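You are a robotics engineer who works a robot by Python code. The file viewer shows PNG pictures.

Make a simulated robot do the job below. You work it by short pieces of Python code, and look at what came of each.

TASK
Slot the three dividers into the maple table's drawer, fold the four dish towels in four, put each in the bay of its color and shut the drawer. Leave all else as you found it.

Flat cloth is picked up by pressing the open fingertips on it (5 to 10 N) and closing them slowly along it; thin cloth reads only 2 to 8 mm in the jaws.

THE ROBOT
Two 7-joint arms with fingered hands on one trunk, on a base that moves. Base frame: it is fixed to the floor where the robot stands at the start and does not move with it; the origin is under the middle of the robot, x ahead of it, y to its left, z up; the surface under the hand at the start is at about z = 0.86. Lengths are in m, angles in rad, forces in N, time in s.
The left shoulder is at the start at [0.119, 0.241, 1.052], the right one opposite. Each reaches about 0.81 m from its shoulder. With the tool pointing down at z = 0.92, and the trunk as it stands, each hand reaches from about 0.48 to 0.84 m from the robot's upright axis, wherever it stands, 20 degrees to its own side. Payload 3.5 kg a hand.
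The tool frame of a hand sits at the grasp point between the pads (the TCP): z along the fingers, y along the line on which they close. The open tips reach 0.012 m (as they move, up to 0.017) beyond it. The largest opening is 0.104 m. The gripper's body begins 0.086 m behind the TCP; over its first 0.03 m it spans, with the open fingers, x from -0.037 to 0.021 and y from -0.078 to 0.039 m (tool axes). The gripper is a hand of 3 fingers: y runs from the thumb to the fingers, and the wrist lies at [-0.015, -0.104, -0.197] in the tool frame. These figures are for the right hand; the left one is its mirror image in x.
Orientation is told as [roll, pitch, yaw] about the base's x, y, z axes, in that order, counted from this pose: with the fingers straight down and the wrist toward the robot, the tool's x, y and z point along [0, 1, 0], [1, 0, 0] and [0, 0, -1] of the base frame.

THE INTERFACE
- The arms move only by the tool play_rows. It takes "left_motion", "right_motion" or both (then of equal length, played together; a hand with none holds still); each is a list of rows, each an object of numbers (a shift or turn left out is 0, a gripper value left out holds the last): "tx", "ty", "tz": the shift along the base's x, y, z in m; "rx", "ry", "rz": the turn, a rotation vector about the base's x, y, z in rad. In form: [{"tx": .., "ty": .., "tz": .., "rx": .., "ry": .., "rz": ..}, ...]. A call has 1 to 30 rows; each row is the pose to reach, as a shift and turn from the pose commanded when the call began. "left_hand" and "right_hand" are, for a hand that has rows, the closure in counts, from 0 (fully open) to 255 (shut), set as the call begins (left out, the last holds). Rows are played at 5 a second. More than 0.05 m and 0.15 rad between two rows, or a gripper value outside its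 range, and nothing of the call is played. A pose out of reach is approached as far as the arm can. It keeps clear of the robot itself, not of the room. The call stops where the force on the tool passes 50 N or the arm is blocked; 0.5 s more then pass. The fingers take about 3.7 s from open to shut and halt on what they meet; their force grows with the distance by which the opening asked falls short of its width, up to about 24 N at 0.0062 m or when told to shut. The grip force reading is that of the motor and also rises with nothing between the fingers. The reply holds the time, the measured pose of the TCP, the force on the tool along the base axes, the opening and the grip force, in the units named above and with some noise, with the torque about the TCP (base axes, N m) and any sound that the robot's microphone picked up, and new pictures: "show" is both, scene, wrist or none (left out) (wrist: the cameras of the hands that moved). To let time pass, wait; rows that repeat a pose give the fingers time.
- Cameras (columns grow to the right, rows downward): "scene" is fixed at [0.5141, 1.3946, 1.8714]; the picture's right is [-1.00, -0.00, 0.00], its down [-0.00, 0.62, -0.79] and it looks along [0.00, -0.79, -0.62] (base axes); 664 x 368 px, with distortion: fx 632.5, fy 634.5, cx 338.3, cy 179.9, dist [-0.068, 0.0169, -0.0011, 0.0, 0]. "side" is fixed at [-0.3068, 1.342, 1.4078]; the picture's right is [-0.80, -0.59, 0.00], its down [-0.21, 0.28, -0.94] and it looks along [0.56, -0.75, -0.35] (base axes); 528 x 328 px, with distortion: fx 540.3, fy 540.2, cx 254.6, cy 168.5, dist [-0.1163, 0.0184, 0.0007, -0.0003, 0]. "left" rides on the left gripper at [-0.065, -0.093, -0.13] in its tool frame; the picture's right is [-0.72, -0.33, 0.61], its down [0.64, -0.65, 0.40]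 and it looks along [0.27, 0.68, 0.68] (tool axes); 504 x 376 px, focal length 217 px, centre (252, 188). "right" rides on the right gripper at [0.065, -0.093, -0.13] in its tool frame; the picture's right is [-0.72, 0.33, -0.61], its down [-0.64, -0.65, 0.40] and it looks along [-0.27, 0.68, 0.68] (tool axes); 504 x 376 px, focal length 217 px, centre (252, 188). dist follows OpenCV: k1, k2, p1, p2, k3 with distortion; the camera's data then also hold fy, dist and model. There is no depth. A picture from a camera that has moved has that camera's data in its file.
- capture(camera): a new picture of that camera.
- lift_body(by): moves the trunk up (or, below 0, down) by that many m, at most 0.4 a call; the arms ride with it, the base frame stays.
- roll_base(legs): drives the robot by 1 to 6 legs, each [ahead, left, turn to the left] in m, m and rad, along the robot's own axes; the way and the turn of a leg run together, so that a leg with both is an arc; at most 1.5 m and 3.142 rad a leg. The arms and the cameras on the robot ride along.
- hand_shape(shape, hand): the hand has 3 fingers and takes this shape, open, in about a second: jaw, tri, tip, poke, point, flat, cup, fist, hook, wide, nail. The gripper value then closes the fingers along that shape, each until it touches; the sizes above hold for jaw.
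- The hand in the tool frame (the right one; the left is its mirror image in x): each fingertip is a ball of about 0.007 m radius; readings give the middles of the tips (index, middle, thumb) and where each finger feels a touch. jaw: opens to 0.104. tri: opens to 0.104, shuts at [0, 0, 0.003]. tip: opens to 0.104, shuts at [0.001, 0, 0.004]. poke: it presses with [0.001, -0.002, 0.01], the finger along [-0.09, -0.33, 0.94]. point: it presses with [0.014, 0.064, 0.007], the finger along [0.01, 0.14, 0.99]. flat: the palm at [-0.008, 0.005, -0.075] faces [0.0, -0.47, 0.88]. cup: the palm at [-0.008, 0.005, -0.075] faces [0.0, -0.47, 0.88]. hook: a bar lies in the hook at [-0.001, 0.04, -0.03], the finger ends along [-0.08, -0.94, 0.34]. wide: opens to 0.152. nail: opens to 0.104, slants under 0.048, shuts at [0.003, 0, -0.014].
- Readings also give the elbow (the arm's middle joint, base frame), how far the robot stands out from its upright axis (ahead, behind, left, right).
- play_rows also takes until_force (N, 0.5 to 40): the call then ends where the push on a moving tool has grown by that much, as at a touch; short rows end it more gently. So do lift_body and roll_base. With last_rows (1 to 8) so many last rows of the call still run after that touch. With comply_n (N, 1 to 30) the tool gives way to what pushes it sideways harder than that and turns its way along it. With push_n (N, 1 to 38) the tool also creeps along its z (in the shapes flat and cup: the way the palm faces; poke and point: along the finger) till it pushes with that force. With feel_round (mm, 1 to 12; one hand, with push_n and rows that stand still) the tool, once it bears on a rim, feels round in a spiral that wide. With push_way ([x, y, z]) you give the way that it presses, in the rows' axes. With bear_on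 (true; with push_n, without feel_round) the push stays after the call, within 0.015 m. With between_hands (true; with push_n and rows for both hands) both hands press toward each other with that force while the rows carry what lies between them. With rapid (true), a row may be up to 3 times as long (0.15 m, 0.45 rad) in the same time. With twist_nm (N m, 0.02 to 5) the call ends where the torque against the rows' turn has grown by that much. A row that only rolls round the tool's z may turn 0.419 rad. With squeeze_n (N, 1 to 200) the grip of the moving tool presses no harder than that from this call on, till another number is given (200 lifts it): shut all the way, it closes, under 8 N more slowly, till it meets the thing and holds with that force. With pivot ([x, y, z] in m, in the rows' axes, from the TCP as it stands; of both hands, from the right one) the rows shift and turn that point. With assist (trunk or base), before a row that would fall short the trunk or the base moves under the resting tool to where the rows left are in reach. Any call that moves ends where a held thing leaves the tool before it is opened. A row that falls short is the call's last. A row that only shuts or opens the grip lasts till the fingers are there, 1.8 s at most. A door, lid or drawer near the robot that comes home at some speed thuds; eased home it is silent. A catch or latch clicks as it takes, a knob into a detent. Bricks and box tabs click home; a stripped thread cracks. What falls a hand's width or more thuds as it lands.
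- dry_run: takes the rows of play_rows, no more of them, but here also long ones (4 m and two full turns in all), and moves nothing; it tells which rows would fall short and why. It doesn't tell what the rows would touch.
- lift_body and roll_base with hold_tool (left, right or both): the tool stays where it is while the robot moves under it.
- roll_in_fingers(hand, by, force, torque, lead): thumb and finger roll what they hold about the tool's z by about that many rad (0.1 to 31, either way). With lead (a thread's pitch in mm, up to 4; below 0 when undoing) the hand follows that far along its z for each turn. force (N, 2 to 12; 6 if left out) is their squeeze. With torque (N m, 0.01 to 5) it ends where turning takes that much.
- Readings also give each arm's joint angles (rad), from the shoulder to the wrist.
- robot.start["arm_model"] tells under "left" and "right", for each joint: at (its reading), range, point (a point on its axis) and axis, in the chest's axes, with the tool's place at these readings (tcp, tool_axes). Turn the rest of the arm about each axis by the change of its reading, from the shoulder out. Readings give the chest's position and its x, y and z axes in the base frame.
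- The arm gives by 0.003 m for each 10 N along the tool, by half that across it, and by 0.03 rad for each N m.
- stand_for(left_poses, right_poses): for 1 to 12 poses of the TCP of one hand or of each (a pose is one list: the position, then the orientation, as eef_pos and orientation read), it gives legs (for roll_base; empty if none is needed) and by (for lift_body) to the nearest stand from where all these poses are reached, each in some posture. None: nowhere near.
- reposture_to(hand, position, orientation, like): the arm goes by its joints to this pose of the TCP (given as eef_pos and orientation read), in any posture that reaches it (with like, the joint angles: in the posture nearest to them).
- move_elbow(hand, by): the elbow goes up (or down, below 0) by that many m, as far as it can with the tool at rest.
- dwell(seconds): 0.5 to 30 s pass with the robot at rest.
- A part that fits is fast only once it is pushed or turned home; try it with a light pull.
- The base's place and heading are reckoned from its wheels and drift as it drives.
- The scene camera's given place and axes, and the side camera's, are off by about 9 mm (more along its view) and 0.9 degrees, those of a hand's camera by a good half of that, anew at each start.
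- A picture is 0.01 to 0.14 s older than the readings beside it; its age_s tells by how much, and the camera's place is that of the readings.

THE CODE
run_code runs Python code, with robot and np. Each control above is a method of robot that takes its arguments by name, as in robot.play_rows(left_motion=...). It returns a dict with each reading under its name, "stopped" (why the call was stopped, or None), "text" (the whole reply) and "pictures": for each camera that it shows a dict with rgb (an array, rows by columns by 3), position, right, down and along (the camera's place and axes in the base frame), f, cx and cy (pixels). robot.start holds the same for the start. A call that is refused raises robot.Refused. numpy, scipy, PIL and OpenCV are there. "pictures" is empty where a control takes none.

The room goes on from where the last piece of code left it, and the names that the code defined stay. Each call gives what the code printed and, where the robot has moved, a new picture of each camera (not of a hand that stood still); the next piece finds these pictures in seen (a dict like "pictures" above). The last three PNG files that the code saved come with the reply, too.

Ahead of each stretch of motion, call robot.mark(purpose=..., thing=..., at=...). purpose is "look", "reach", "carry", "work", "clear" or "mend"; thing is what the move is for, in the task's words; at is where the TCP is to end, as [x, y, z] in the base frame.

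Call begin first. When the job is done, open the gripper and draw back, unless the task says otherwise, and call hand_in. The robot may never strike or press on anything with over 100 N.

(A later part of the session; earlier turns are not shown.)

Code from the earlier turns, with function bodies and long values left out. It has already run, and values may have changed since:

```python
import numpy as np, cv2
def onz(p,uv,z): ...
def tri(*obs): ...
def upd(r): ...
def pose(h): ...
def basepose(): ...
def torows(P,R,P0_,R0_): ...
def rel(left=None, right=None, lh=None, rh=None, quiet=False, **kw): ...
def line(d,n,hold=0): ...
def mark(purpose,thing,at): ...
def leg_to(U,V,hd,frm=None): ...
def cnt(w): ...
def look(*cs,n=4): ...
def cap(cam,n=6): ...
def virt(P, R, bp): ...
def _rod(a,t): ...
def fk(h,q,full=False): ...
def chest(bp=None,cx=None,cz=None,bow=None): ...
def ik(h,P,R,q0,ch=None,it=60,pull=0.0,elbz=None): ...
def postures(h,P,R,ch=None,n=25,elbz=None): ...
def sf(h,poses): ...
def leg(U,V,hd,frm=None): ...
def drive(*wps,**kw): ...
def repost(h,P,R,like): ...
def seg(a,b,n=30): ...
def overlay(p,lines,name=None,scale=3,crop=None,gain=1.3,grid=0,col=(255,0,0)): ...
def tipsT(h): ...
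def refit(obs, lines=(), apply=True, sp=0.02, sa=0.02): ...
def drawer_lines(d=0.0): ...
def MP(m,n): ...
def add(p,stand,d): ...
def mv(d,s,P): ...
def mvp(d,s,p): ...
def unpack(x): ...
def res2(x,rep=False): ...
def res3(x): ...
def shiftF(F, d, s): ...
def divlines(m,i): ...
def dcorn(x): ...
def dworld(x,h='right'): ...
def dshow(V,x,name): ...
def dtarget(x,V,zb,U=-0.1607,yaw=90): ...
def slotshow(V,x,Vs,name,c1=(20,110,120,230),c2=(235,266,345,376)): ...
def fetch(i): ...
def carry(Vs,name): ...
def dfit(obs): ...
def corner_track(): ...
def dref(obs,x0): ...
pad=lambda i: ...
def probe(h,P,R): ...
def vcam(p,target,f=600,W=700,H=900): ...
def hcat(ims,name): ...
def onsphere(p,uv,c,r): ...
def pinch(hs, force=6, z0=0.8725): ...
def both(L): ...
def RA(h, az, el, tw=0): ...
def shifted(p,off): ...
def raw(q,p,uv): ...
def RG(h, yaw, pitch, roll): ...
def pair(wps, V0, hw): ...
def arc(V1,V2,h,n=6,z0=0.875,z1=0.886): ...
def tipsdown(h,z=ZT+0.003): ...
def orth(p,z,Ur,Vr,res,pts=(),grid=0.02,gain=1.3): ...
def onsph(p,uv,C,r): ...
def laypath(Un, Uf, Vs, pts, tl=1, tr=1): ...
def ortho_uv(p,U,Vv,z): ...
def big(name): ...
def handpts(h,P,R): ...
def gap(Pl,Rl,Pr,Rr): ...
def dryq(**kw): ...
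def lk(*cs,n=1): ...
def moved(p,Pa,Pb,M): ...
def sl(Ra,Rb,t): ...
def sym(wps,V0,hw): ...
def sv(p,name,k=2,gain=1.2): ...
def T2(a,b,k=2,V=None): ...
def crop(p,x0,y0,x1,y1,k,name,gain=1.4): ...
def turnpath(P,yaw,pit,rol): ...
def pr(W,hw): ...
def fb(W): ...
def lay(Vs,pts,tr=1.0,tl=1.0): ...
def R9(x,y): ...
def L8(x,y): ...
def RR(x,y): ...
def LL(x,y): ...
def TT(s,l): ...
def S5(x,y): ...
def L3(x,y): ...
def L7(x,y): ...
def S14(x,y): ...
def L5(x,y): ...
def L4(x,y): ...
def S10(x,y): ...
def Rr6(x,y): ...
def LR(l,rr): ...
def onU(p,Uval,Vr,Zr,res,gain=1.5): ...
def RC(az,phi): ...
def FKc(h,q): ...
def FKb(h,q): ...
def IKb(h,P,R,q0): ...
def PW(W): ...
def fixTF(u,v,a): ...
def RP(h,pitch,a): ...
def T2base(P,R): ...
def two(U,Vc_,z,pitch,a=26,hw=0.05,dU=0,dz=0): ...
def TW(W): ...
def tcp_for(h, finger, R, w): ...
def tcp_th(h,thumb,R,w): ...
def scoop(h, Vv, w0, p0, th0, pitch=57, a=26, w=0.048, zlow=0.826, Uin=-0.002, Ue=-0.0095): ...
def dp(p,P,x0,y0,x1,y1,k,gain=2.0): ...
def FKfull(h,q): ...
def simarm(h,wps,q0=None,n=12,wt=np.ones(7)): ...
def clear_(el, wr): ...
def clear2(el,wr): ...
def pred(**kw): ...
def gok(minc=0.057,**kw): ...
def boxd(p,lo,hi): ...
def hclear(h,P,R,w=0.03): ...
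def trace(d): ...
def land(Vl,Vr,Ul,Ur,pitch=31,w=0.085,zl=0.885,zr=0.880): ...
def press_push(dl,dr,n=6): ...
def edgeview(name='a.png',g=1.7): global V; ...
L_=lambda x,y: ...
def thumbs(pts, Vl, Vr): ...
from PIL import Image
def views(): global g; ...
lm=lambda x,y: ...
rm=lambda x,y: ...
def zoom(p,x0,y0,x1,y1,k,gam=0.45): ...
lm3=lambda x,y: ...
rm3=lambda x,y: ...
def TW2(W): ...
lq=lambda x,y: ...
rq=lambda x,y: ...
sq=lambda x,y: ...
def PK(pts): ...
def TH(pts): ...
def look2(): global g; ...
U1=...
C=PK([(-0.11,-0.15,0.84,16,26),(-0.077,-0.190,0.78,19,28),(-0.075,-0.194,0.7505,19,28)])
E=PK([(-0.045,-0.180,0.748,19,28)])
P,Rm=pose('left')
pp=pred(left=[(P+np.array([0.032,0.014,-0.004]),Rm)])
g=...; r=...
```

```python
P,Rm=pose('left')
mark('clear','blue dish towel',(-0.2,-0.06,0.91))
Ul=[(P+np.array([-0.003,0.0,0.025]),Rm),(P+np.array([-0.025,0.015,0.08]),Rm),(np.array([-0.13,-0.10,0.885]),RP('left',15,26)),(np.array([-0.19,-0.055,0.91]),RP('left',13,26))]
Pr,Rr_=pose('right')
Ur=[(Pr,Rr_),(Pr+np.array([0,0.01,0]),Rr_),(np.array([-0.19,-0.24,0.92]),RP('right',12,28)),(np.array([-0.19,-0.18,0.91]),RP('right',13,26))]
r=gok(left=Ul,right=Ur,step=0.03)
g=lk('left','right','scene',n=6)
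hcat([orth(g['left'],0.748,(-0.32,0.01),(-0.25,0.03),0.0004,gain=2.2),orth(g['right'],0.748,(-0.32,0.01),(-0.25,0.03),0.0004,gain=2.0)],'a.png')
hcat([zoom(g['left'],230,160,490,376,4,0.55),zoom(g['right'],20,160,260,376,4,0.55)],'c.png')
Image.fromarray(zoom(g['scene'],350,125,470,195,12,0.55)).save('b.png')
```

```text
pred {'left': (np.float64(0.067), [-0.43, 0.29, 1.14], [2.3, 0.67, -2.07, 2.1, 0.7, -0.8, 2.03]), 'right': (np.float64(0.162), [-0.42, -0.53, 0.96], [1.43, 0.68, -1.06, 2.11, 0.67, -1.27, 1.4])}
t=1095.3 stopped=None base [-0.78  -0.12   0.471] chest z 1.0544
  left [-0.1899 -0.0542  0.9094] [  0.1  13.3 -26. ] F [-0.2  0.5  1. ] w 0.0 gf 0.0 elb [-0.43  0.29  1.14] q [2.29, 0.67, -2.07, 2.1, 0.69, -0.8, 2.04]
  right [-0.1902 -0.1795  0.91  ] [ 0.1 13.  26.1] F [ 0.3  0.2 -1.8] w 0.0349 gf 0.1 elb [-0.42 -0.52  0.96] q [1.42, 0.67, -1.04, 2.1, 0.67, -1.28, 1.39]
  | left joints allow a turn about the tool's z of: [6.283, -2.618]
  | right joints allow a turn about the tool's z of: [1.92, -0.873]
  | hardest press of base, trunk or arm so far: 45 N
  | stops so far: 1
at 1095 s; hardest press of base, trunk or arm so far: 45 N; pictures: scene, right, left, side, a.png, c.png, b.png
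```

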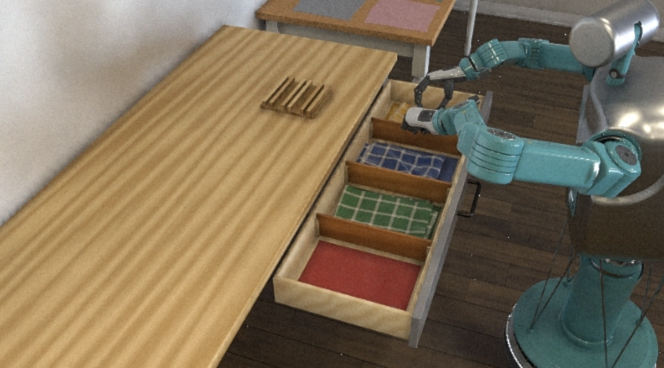

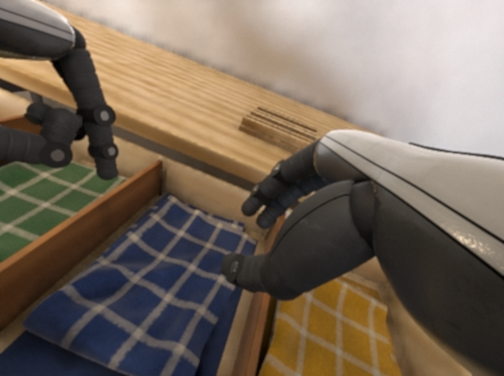

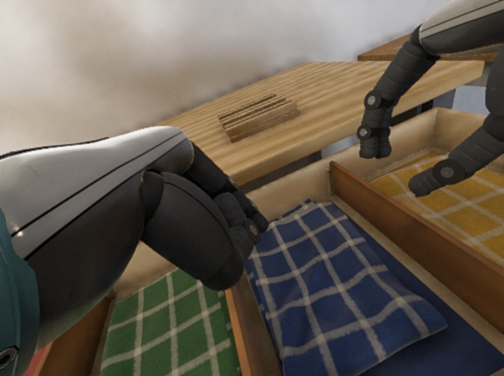

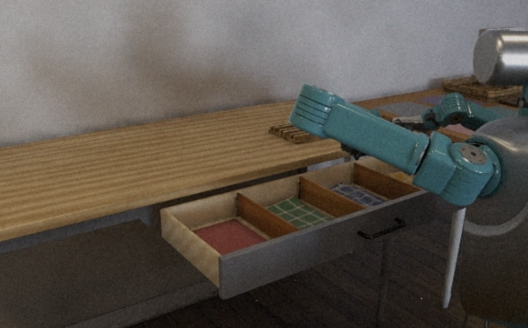

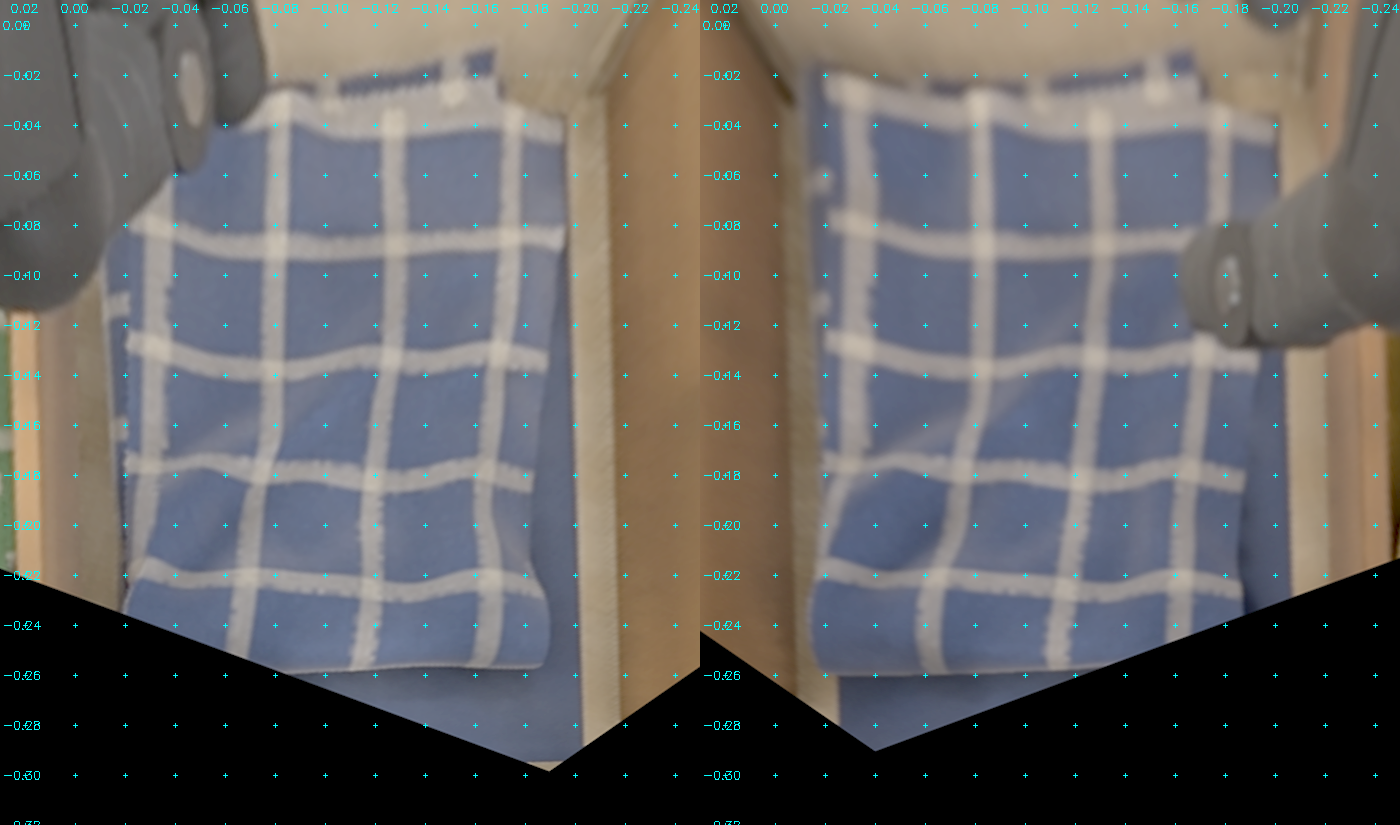

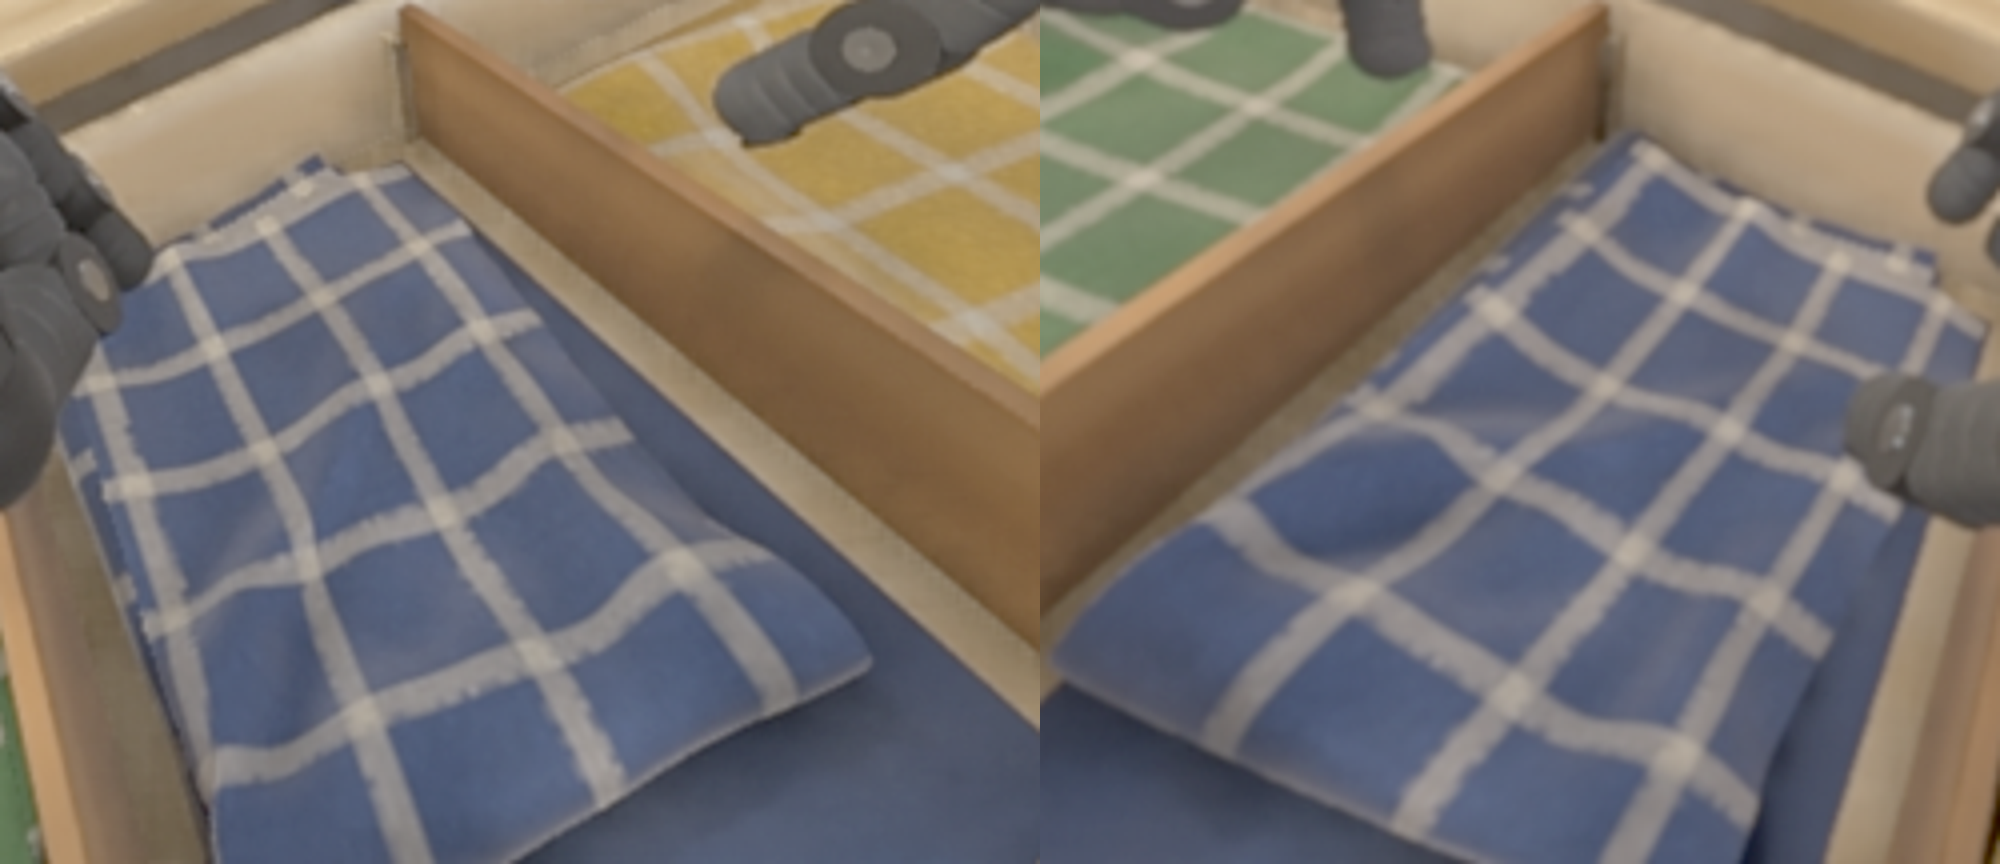

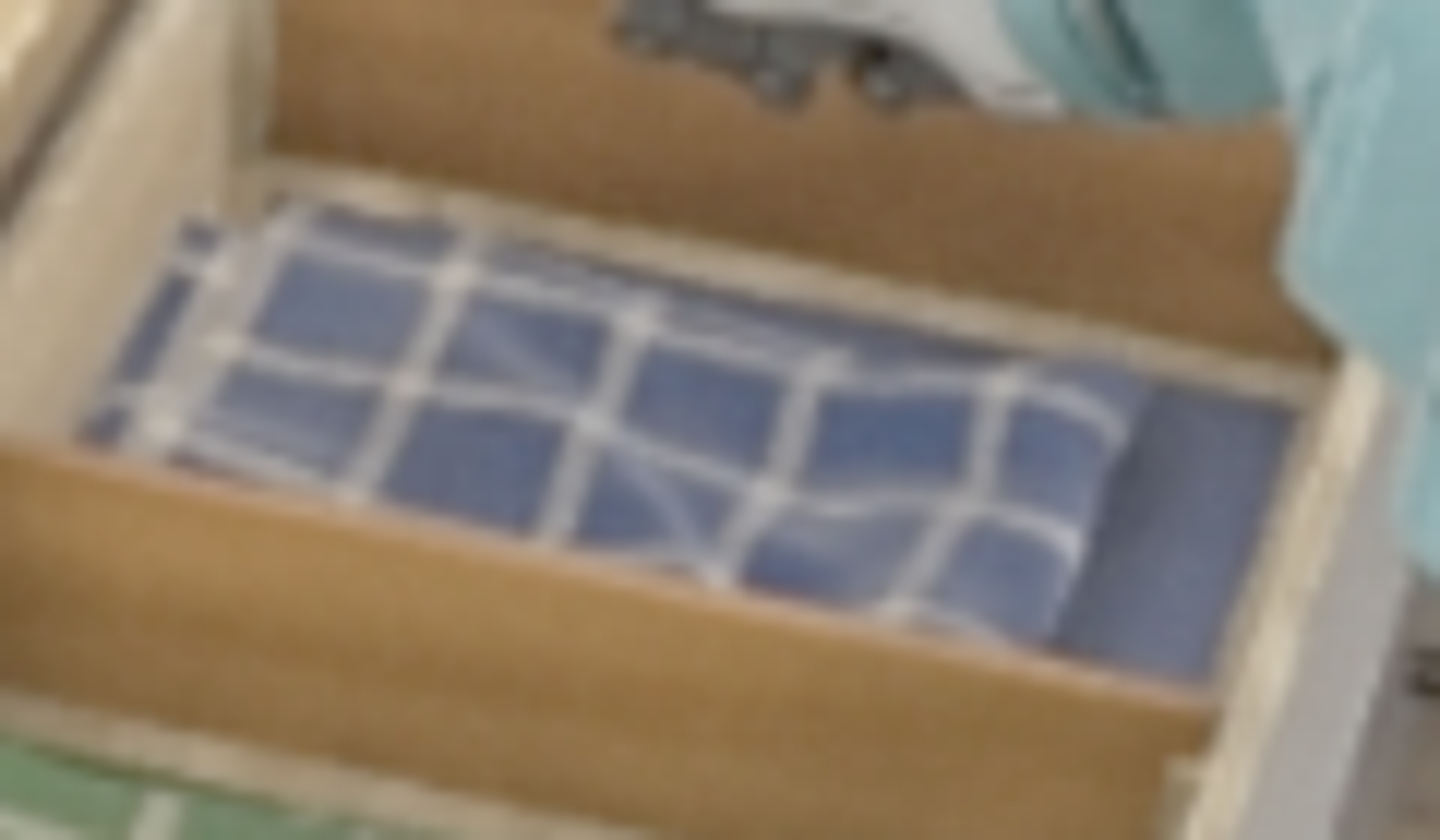

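```python
Vc=1.005
mark('reach','red dish towel',(-0.11,Vc,0.89))
r=robot.hand_shape(shape='jaw',hand='left'); upd(r)
r=drive((-0.776,Vc+0.01,0))
r=gok(**TW([(-0.16,Vc,0.903,24,26,0.06),(-0.115,Vc,0.892,33,26,0.057)]),lh=cnt(0.085),rh=cnt(0.085))
g=lk('left','right','scene','side',n=3)
hcat([zoom(g['left'],170,90,470,330,3,0.7),zoom(g['right'],0,90,300,330,3,0.7)],'a.png')
hcat([onU(g['left'],-0.02,(0.86,1.16),(0.78,0.93),0.00035,gain=1.8),onU(g['right'],-0.02,(0.86,1.16),(0.78,0.93),0.00035,gain=1.6)],'b.png')
```

```text
t=1102.2 stopped=None base [-0.762  0.987 -0.389] chest z 1.0544
  left [-0.1715  1.0448  0.9097] [ -0.6  13.2 -26.1] F [-0.5  1.2  0.7] w 0.1029 gf 0.2 elb [-0.41  1.39  1.14] q [2.29, 0.67, -2.07, 2.09, 0.69, -0.8, 2.04]
  right [-0.1736  0.9198  0.9101] [-0.6 13.  26.1] F [-0.2 -0.2 -1.3] w 0.0349 gf 0.0 elb [-0.41  0.58  0.96] q [1.42, 0.67, -1.04, 2.11, 0.67, -1.28, 1.38]
  | hardest press of base, trunk or arm so far: 45 N
  | stops so far: 1
pred {'left': (np.float64(0.319), [-0.4, 1.4, 1.08], [2.03, 0.71, -2.03, 2.02, 0.03, -0.87, 2.21]), 'right': (np.float64(0.171), [-0.41, 0.6, 0.92], [1.29, 0.58, -1.13, 1.97, 0.14, -1.0, 1.43])}
t=1104.1 stopped=None base [-0.762  0.987 -0.389] chest z 1.0557
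  left [-0.1153  1.0627  0.8913] [ -0.   32.9 -25.9] F [-0.8  0.6  0.4] w 0.084 gf 0.2 elb [-0.4   1.4   1.08] q [2.02, 0.71, -2.03, 2.01, 0.03, -0.87, 2.21]
  right [-0.1149  0.9473  0.8925] [-0.  33.  25.8] F [-0.6  0.7 -3.1] w 0.0846 gf 0.1 elb [-0.41  0.6   0.92] q [1.28, 0.58, -1.12, 1.97, 0.14, -1.0, 1.42]
  | left joints allow a turn about the tool's z of: [5.934, -2.094]
  | right joints allow a turn about the tool's z of: [2.094, -5.934]
  | hardest press of base, trunk or arm so far: 45 N
  | stops so far: 1
at 1104 s; hardest press of base, trunk or arm so far: 45 N; pictures: scene, right, left, side, a.png, b.png
```

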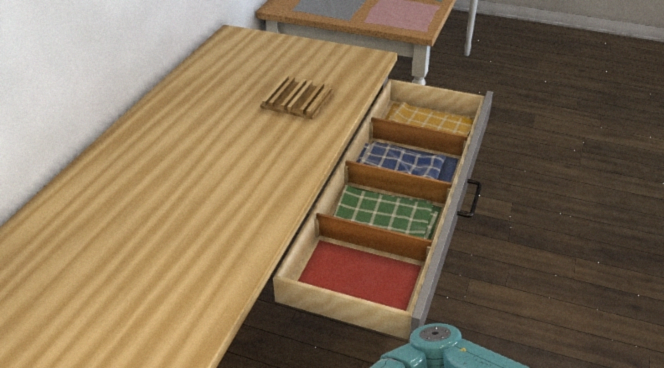

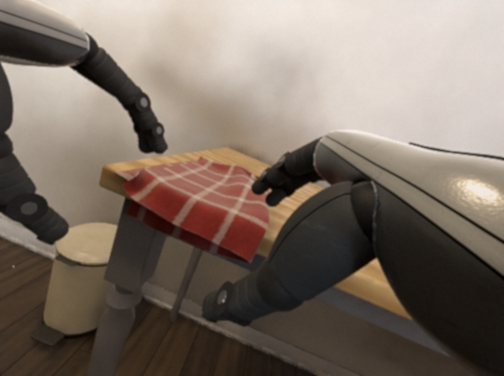

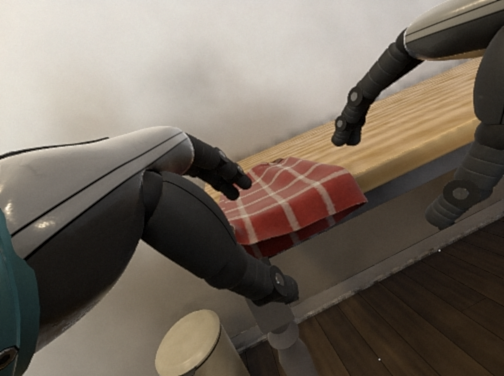

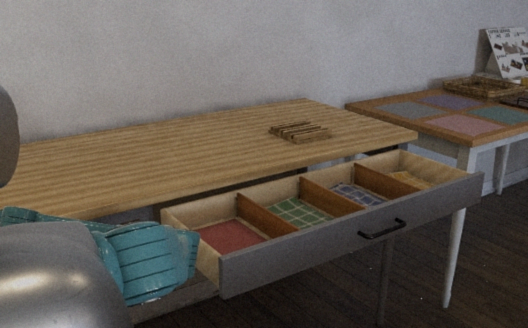

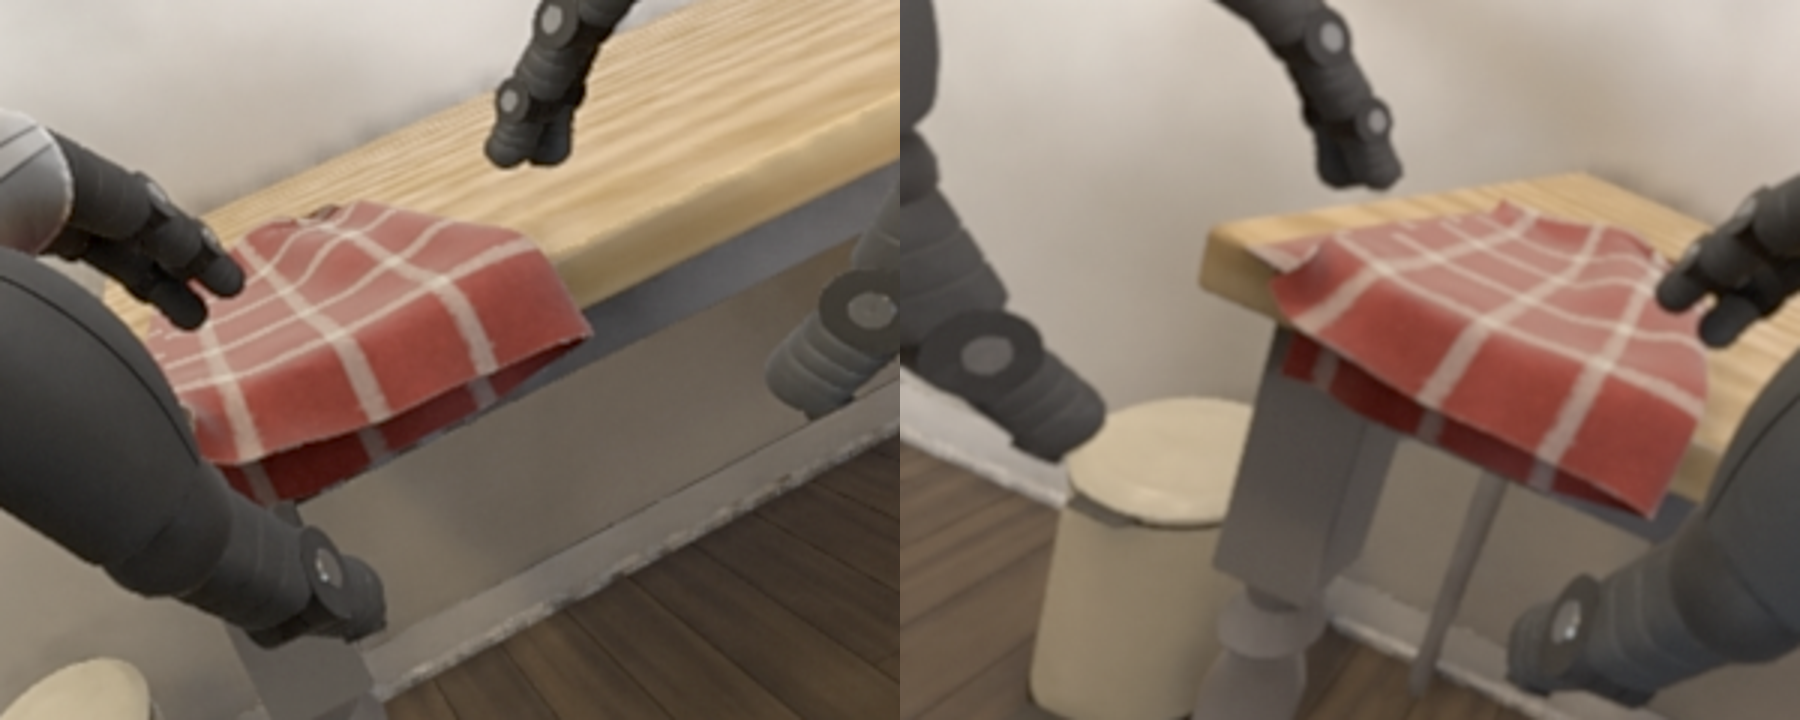

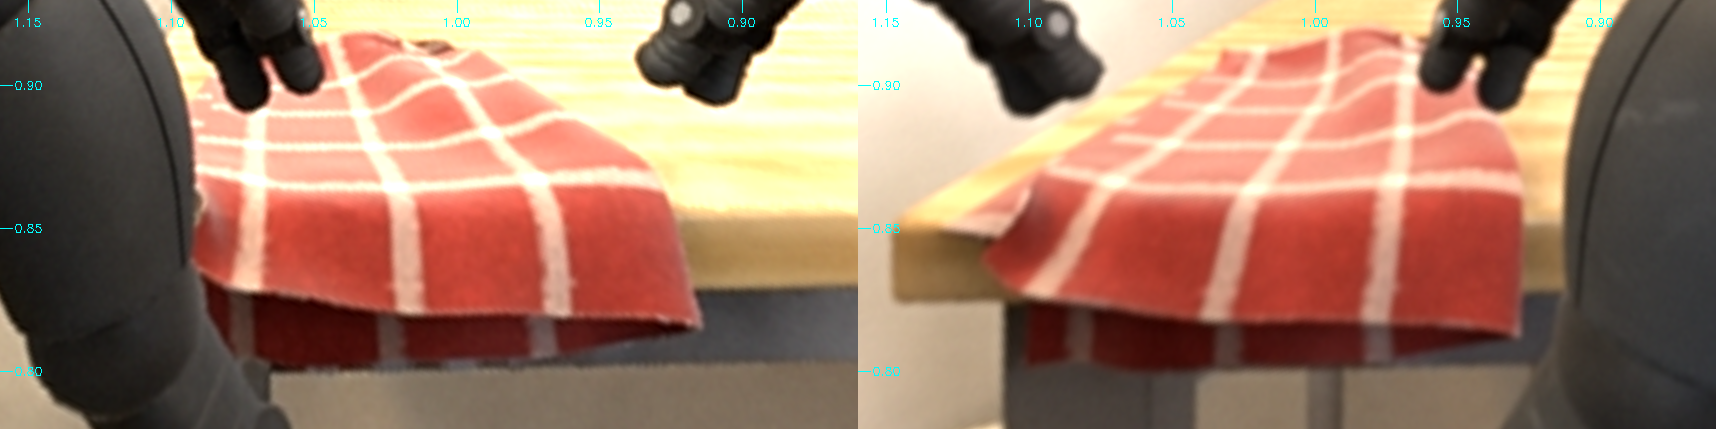

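```python
g=lk('left','right',n=8)
L=g['left'];R_=g['right']
hcat([zoom(L,210,145,380,275,6,0.6),zoom(R_,110,145,270,275,6,0.6)],'a.png')
lq=lambda x,y:(170+x/3,90+y/3)
rq=lambda x,y:((x-900)/3,90+y/3)
for nme,a,b in [('fold tip',(590,337),(1650,517)),('top s3',(486,373),(1545,482)),('top s2',(378,420),(1428,402)),('top s1',(252,460),(1305,326)),('bot s3',(488,404),(1540,494)),('bot s2',(381,461),(1428,444)),('bot s1',(268,503),(1320,388)),('x3',(437,283),(1603,368)),('x2',(335,335),(1487,320)),('x1',(222,380),(1380,268))]:
    print(nme,tri((L,lq(*a)),(R_,rq(*b))))
print('edge',onz(L,lq(590,307),0.83),onz(L,lq(898,160),0.83),onz(R_,rq(1202,285),0.83),onz(R_,rq(1700,505),0.83), 'corner top',onz(R_,rq(1212,232),0.859))
print('inner corner',onz(R_,rq(1247,248),0.861),onz(R_,rq(1283,273),0.861))
hcat([orth(L,0.865,(-0.06,0.26),(0.88,1.16),0.0004,gain=1.6),orth(R_,0.865,(-0.06,0.26),(0.88,1.16),0.0004,gain=1.4)],'b.png')
```

```text
fold tip (array([-0.046 ,  0.9309,  0.8289]), [0.1, 0.1])
top s3 (array([-0.0428,  0.9731,  0.827 ]), [3.8, 4.0])
top s2 (array([-0.0513,  1.0233,  0.8374]), [0.0, 0.0])
top s1 (array([-0.0586,  1.0725,  0.8484]), [0.6, 0.6])
bot s3 (array([-0.0333,  0.9739,  0.8116]), [1.1, 1.2])
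bot s2 (array([-0.0311,  1.0247,  0.8083]), [0.1, 0.1])
bot s1 (array([-0.0321,  1.075 ,  0.8124]), [0.6, 0.6])
x3 (array([-0.014 ,  0.9712,  0.8635]), [0.6, 0.6])
x2 (array([-0.0208,  1.0217,  0.8642]), [0.0, 0.0])
x1 (array([-0.0186,  1.072 ,  0.8654]), [0.1, 0.1])
edge [-0.025   0.9152  0.83  ] [-0.019   0.7536  0.83  ] [-0.0279  1.1388  0.83  ] [-0.0248  0.913   0.83  ] corner top [-0.0394  1.1304  0.859 ]
inner corner [-0.0441  1.1114  0.861 ] [-0.0512  1.0904  0.861 ]
at 1104 s; hardest press of base, trunk or arm so far: 45 N; pictures: a.png, b.png
```

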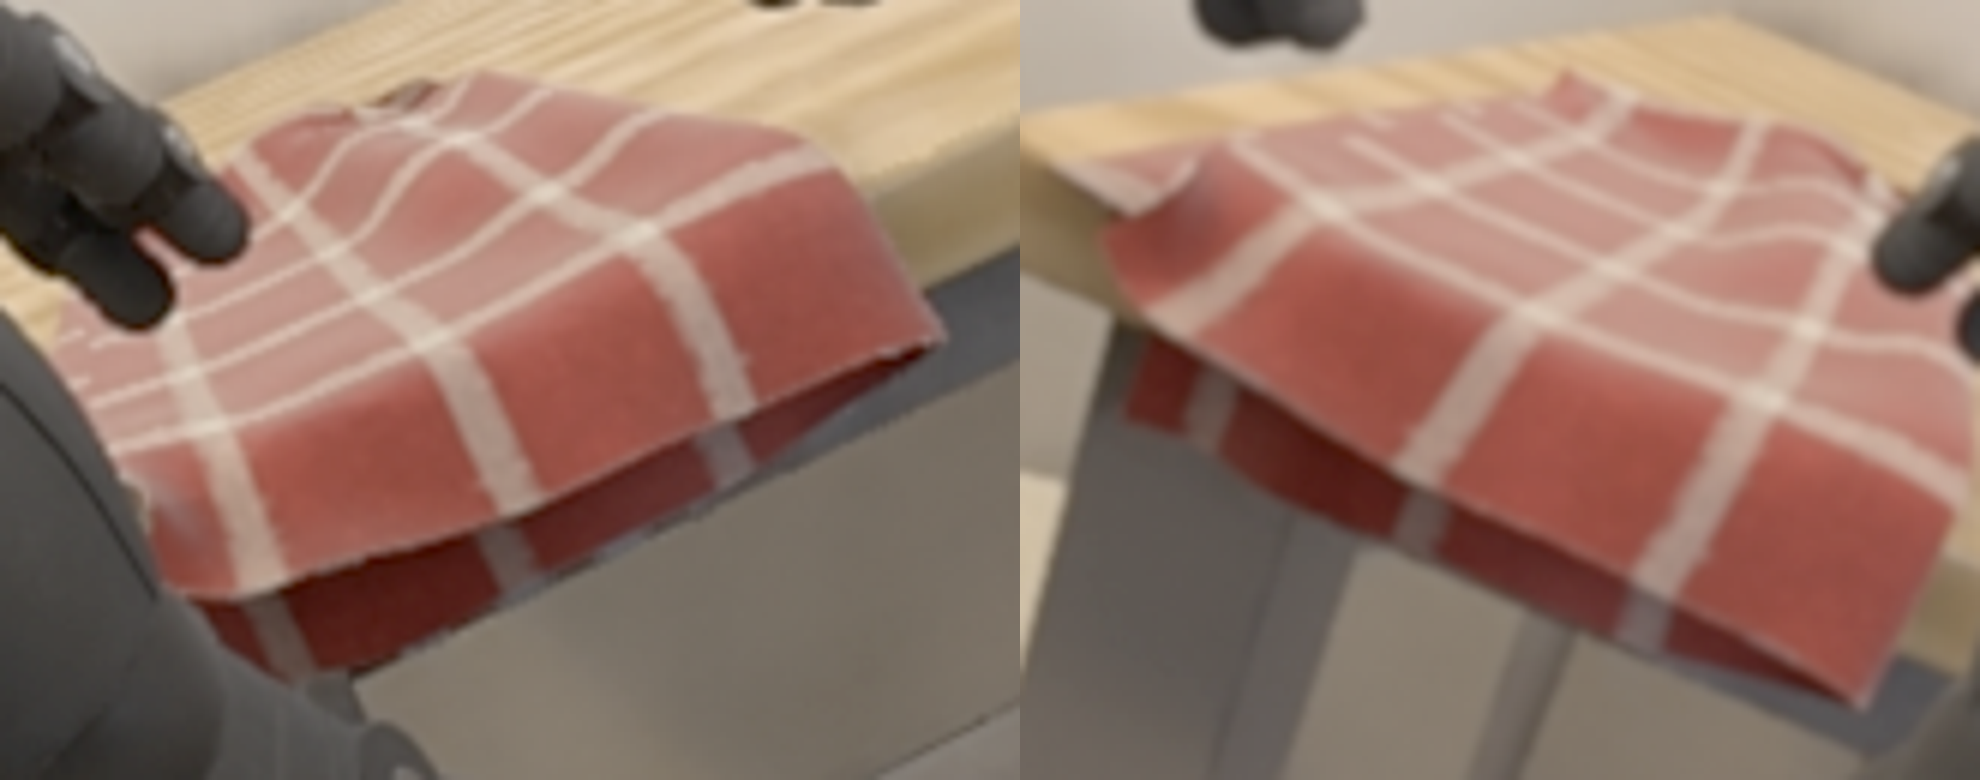

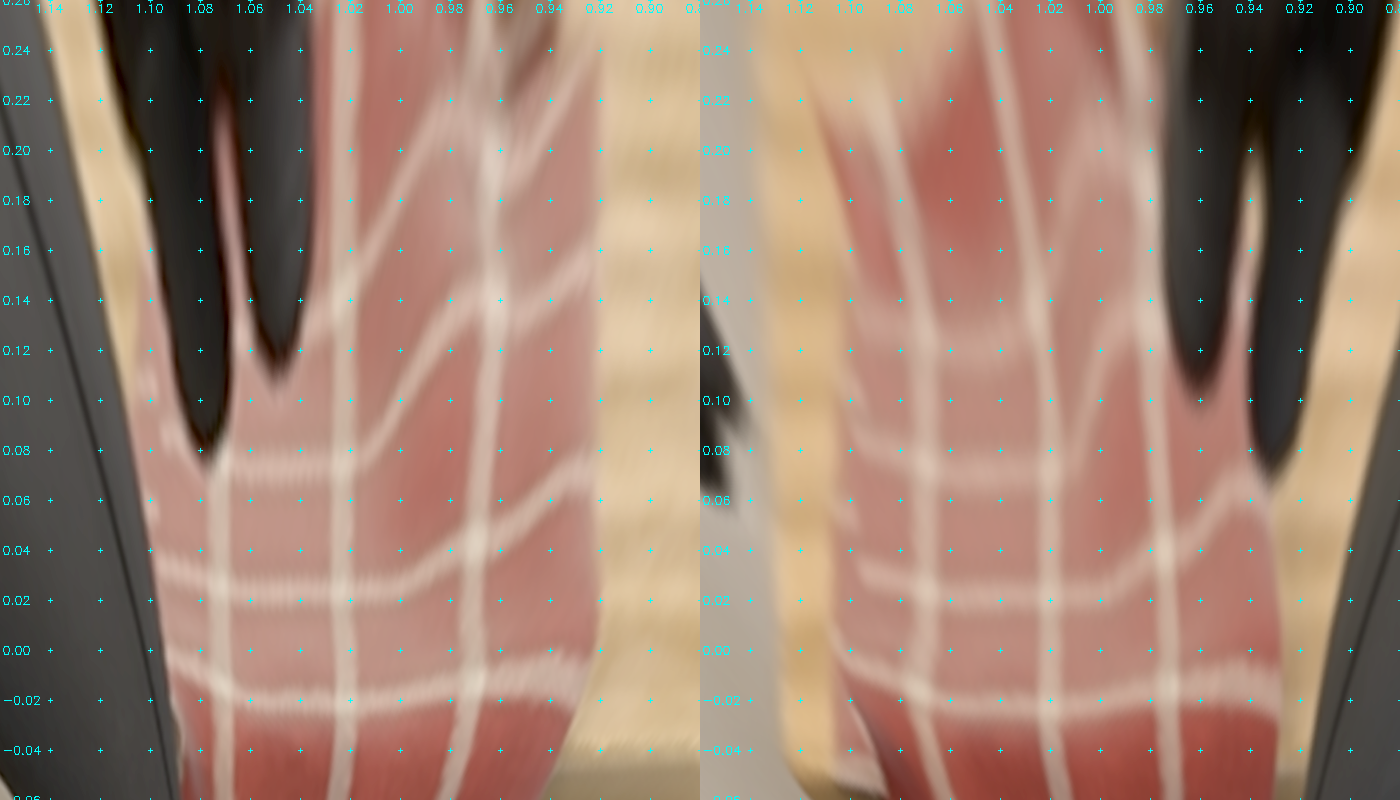

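```python
fixTF(-0.010,0.004,np.radians(0.9))
g=lk('left','right',n=2);L=g['left'];R_=g['right']
print('edge',onz(L,lq(590,307),0.83),onz(L,lq(898,160),0.83),onz(R_,rq(1202,285),0.83),onz(R_,rq(1700,505),0.83))
print('fold tip',tri((L,lq(590,337)),(R_,rq(1650,517)))[0],'bot s1',tri((L,lq(268,503)),(R_,rq(1320,388)))[0])
Vl,Vr=1.063,0.958
mark('reach','red dish towel',(0.0,1.01,0.86))
land(Vl,Vr,0.036,0.036,zl=0.881,zr=0.886)
edgeview('a.png')
```

```text
edge [-0.0007  0.9113  0.83  ] [0.0028 0.7496 0.83  ] [-0.0001  1.135   0.83  ] [-0.0005  0.9091  0.83  ]
fold tip [-0.0214  0.9274  0.8289] bot s1 [-0.0052  1.0712  0.8124]
pred {'left': (np.float64(0.208), [-0.34, 1.37, 1.06], [1.93, 0.57, -2.02, 1.61, 0.03, -0.63, 2.24]), 'right': (np.float64(0.169), [-0.37, 0.65, 0.93], [1.36, 0.42, -1.16, 1.53, 0.23, -0.74, 1.34])}
t=1105.8 stopped=None base [-0.737  0.995 -1.289] chest z 1.0548
  left [-0.0077  1.0621  0.8595] [  0.1  31.  -26. ] F [-0.8  0.9  0.3] w 0.084 gf 0.0 elb [-0.34  1.37  1.06] q [1.93, 0.57, -2.01, 1.61, 0.04, -0.63, 2.23]
  right [-0.0088  0.9591  0.8641] [ 0.1 31.  26.4] F [-1.1  0.7 -2.8] w 0.0846 gf 0.0 elb [-0.37  0.65  0.93] q [1.37, 0.43, -1.17, 1.53, 0.24, -0.73, 1.34]
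  | left joints allow a turn about the tool's z of: [1.92, -2.443]
  | right joints allow a turn about the tool's z of: [2.094, -1.745]
  | hardest press of base, trunk or arm so far: 45 N
  | stops so far: 1
at 1106 s; hardest press of base, trunk or arm so far: 45 N; pictures: scene, right, left, side, a.png
```

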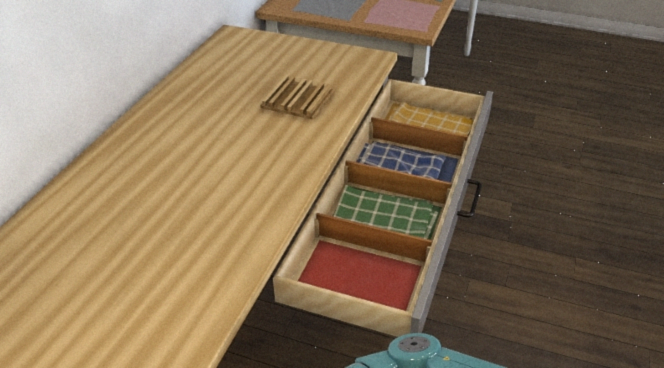

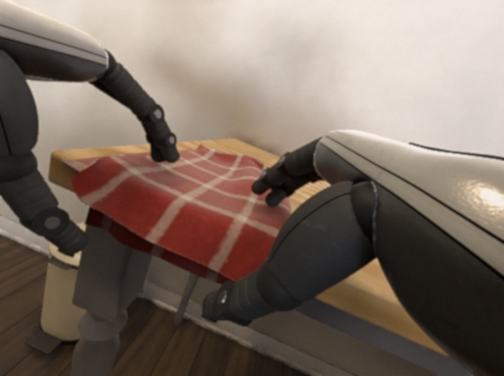

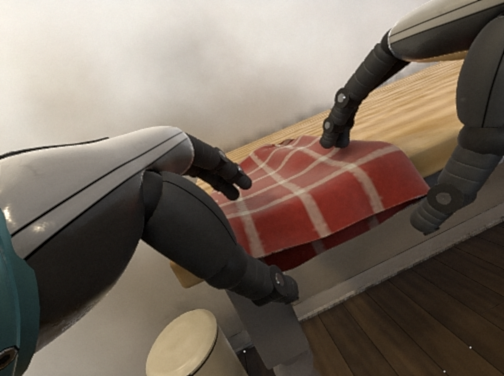

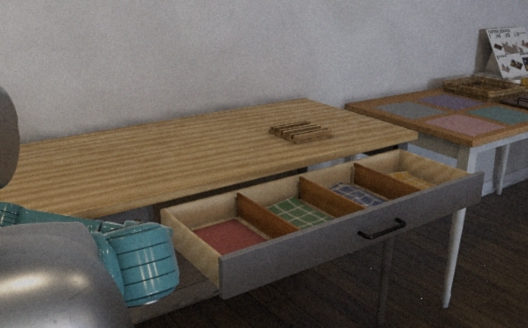

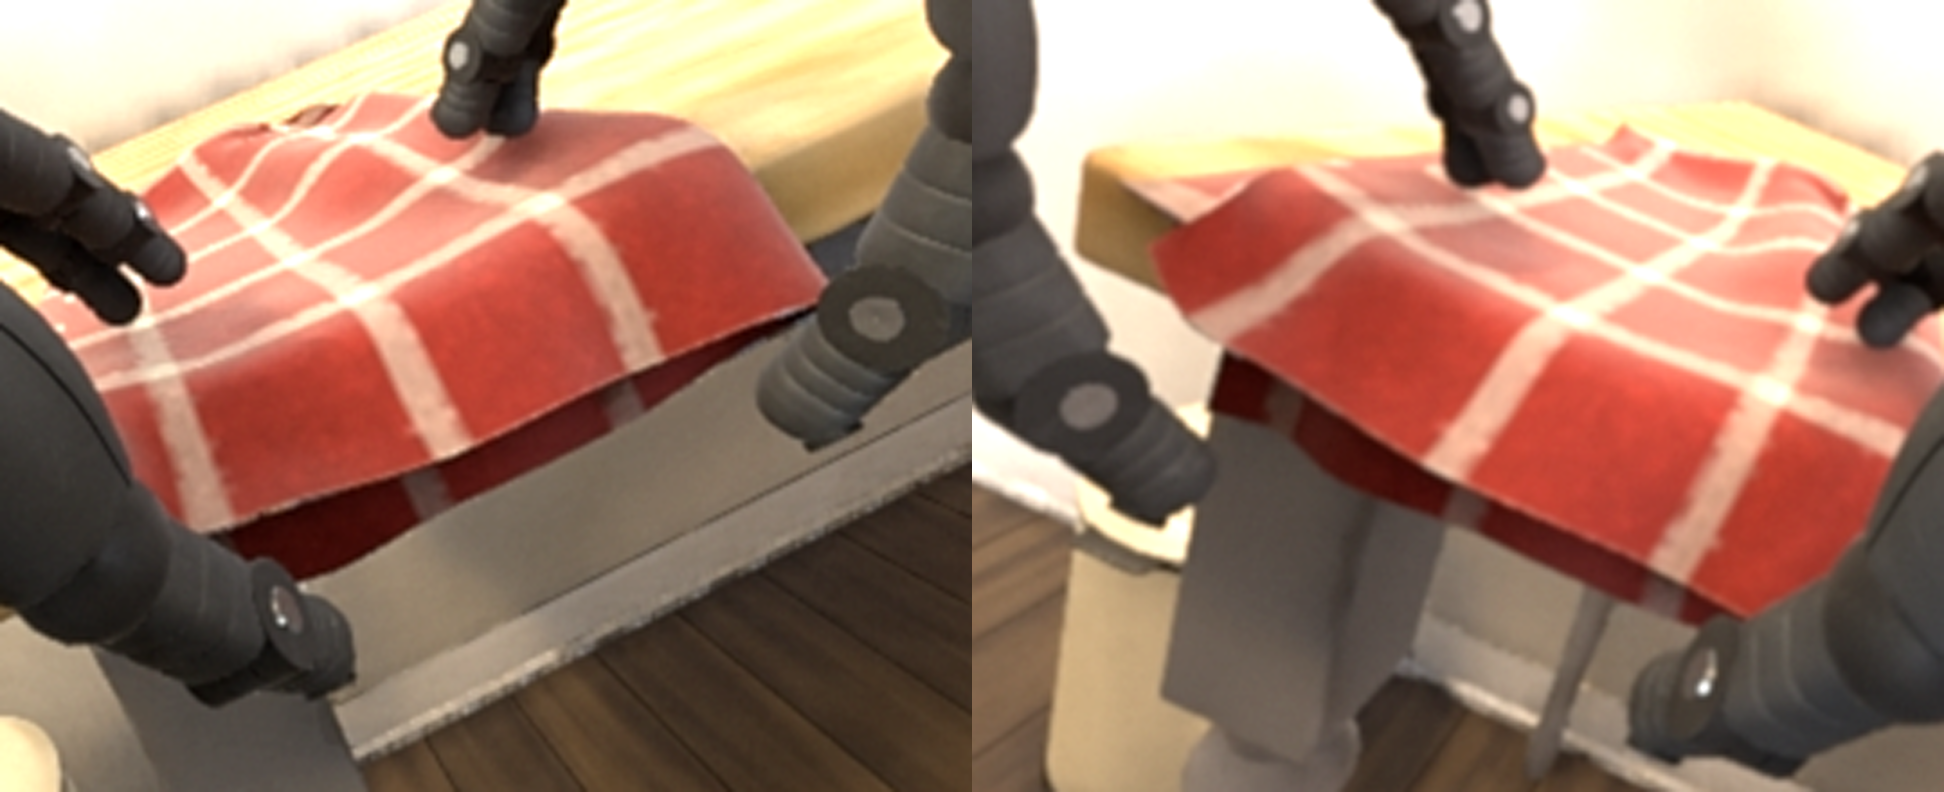

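```python
mark('work','red dish towel',(0.016,1.01,0.85))
r=rel(left=[(0,0,-0.005),(0,0,-0.008)]+[(0,0,-0.008)]*3,right=[(0,0,-0.007),(0,0,-0.012)]+[(0,0,-0.012)]*3,push_n=3,push_way=[0,0,-1],quiet=True)
n=6
r=rel(left=[(0.025*(i+1)/n,0,0) for i in range(n)],right=[(0.023*(i+1)/n,0,0) for i in range(n)],push_n=3,push_way=[0,0,-1])
print(np.round(tipsT('left'),4),np.round(tipsT('right'),4))
edgeview('a.png')
```

```text
t=1109.1 stopped=None base [-0.737  0.995 -1.289] chest z 1.0549
  left [0.0153 1.062  0.8517] [  0.1  31.3 -26. ] F [-1.   0.6  2.7] w 0.0842 gf 0.1 elb [-0.33  1.36  1.05] q [1.88, 0.52, -1.98, 1.48, 0.03, -0.55, 2.22]
  right [0.0138 0.9593 0.8499] [ 0.2 31.9 26.4] F [-2.9  0.1  3.6] w 0.0851 gf 0.1 elb [-0.36  0.66  0.92] q [1.36, 0.38, -1.16, 1.39, 0.21, -0.62, 1.32]
  | left joints allow a turn about the tool's z of: [1.571, -2.094]
  | right joints allow a turn about the tool's z of: [1.92, -1.396]
  | hardest press of base, trunk or arm so far: 45 N
  | stops so far: 1
[[ 0.0577  1.0551  0.8765]
 [ 0.0627  1.0706  0.8708]
 [-0.026   1.0604  0.8236]] [[ 0.0568  0.9665  0.8762]
 [ 0.06    0.9519  0.868 ]
 [-0.0278  0.9601  0.8212]]
at 1109 s; hardest press of base, trunk or arm so far: 45 N; pictures: scene, right, left, side, a.png
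```

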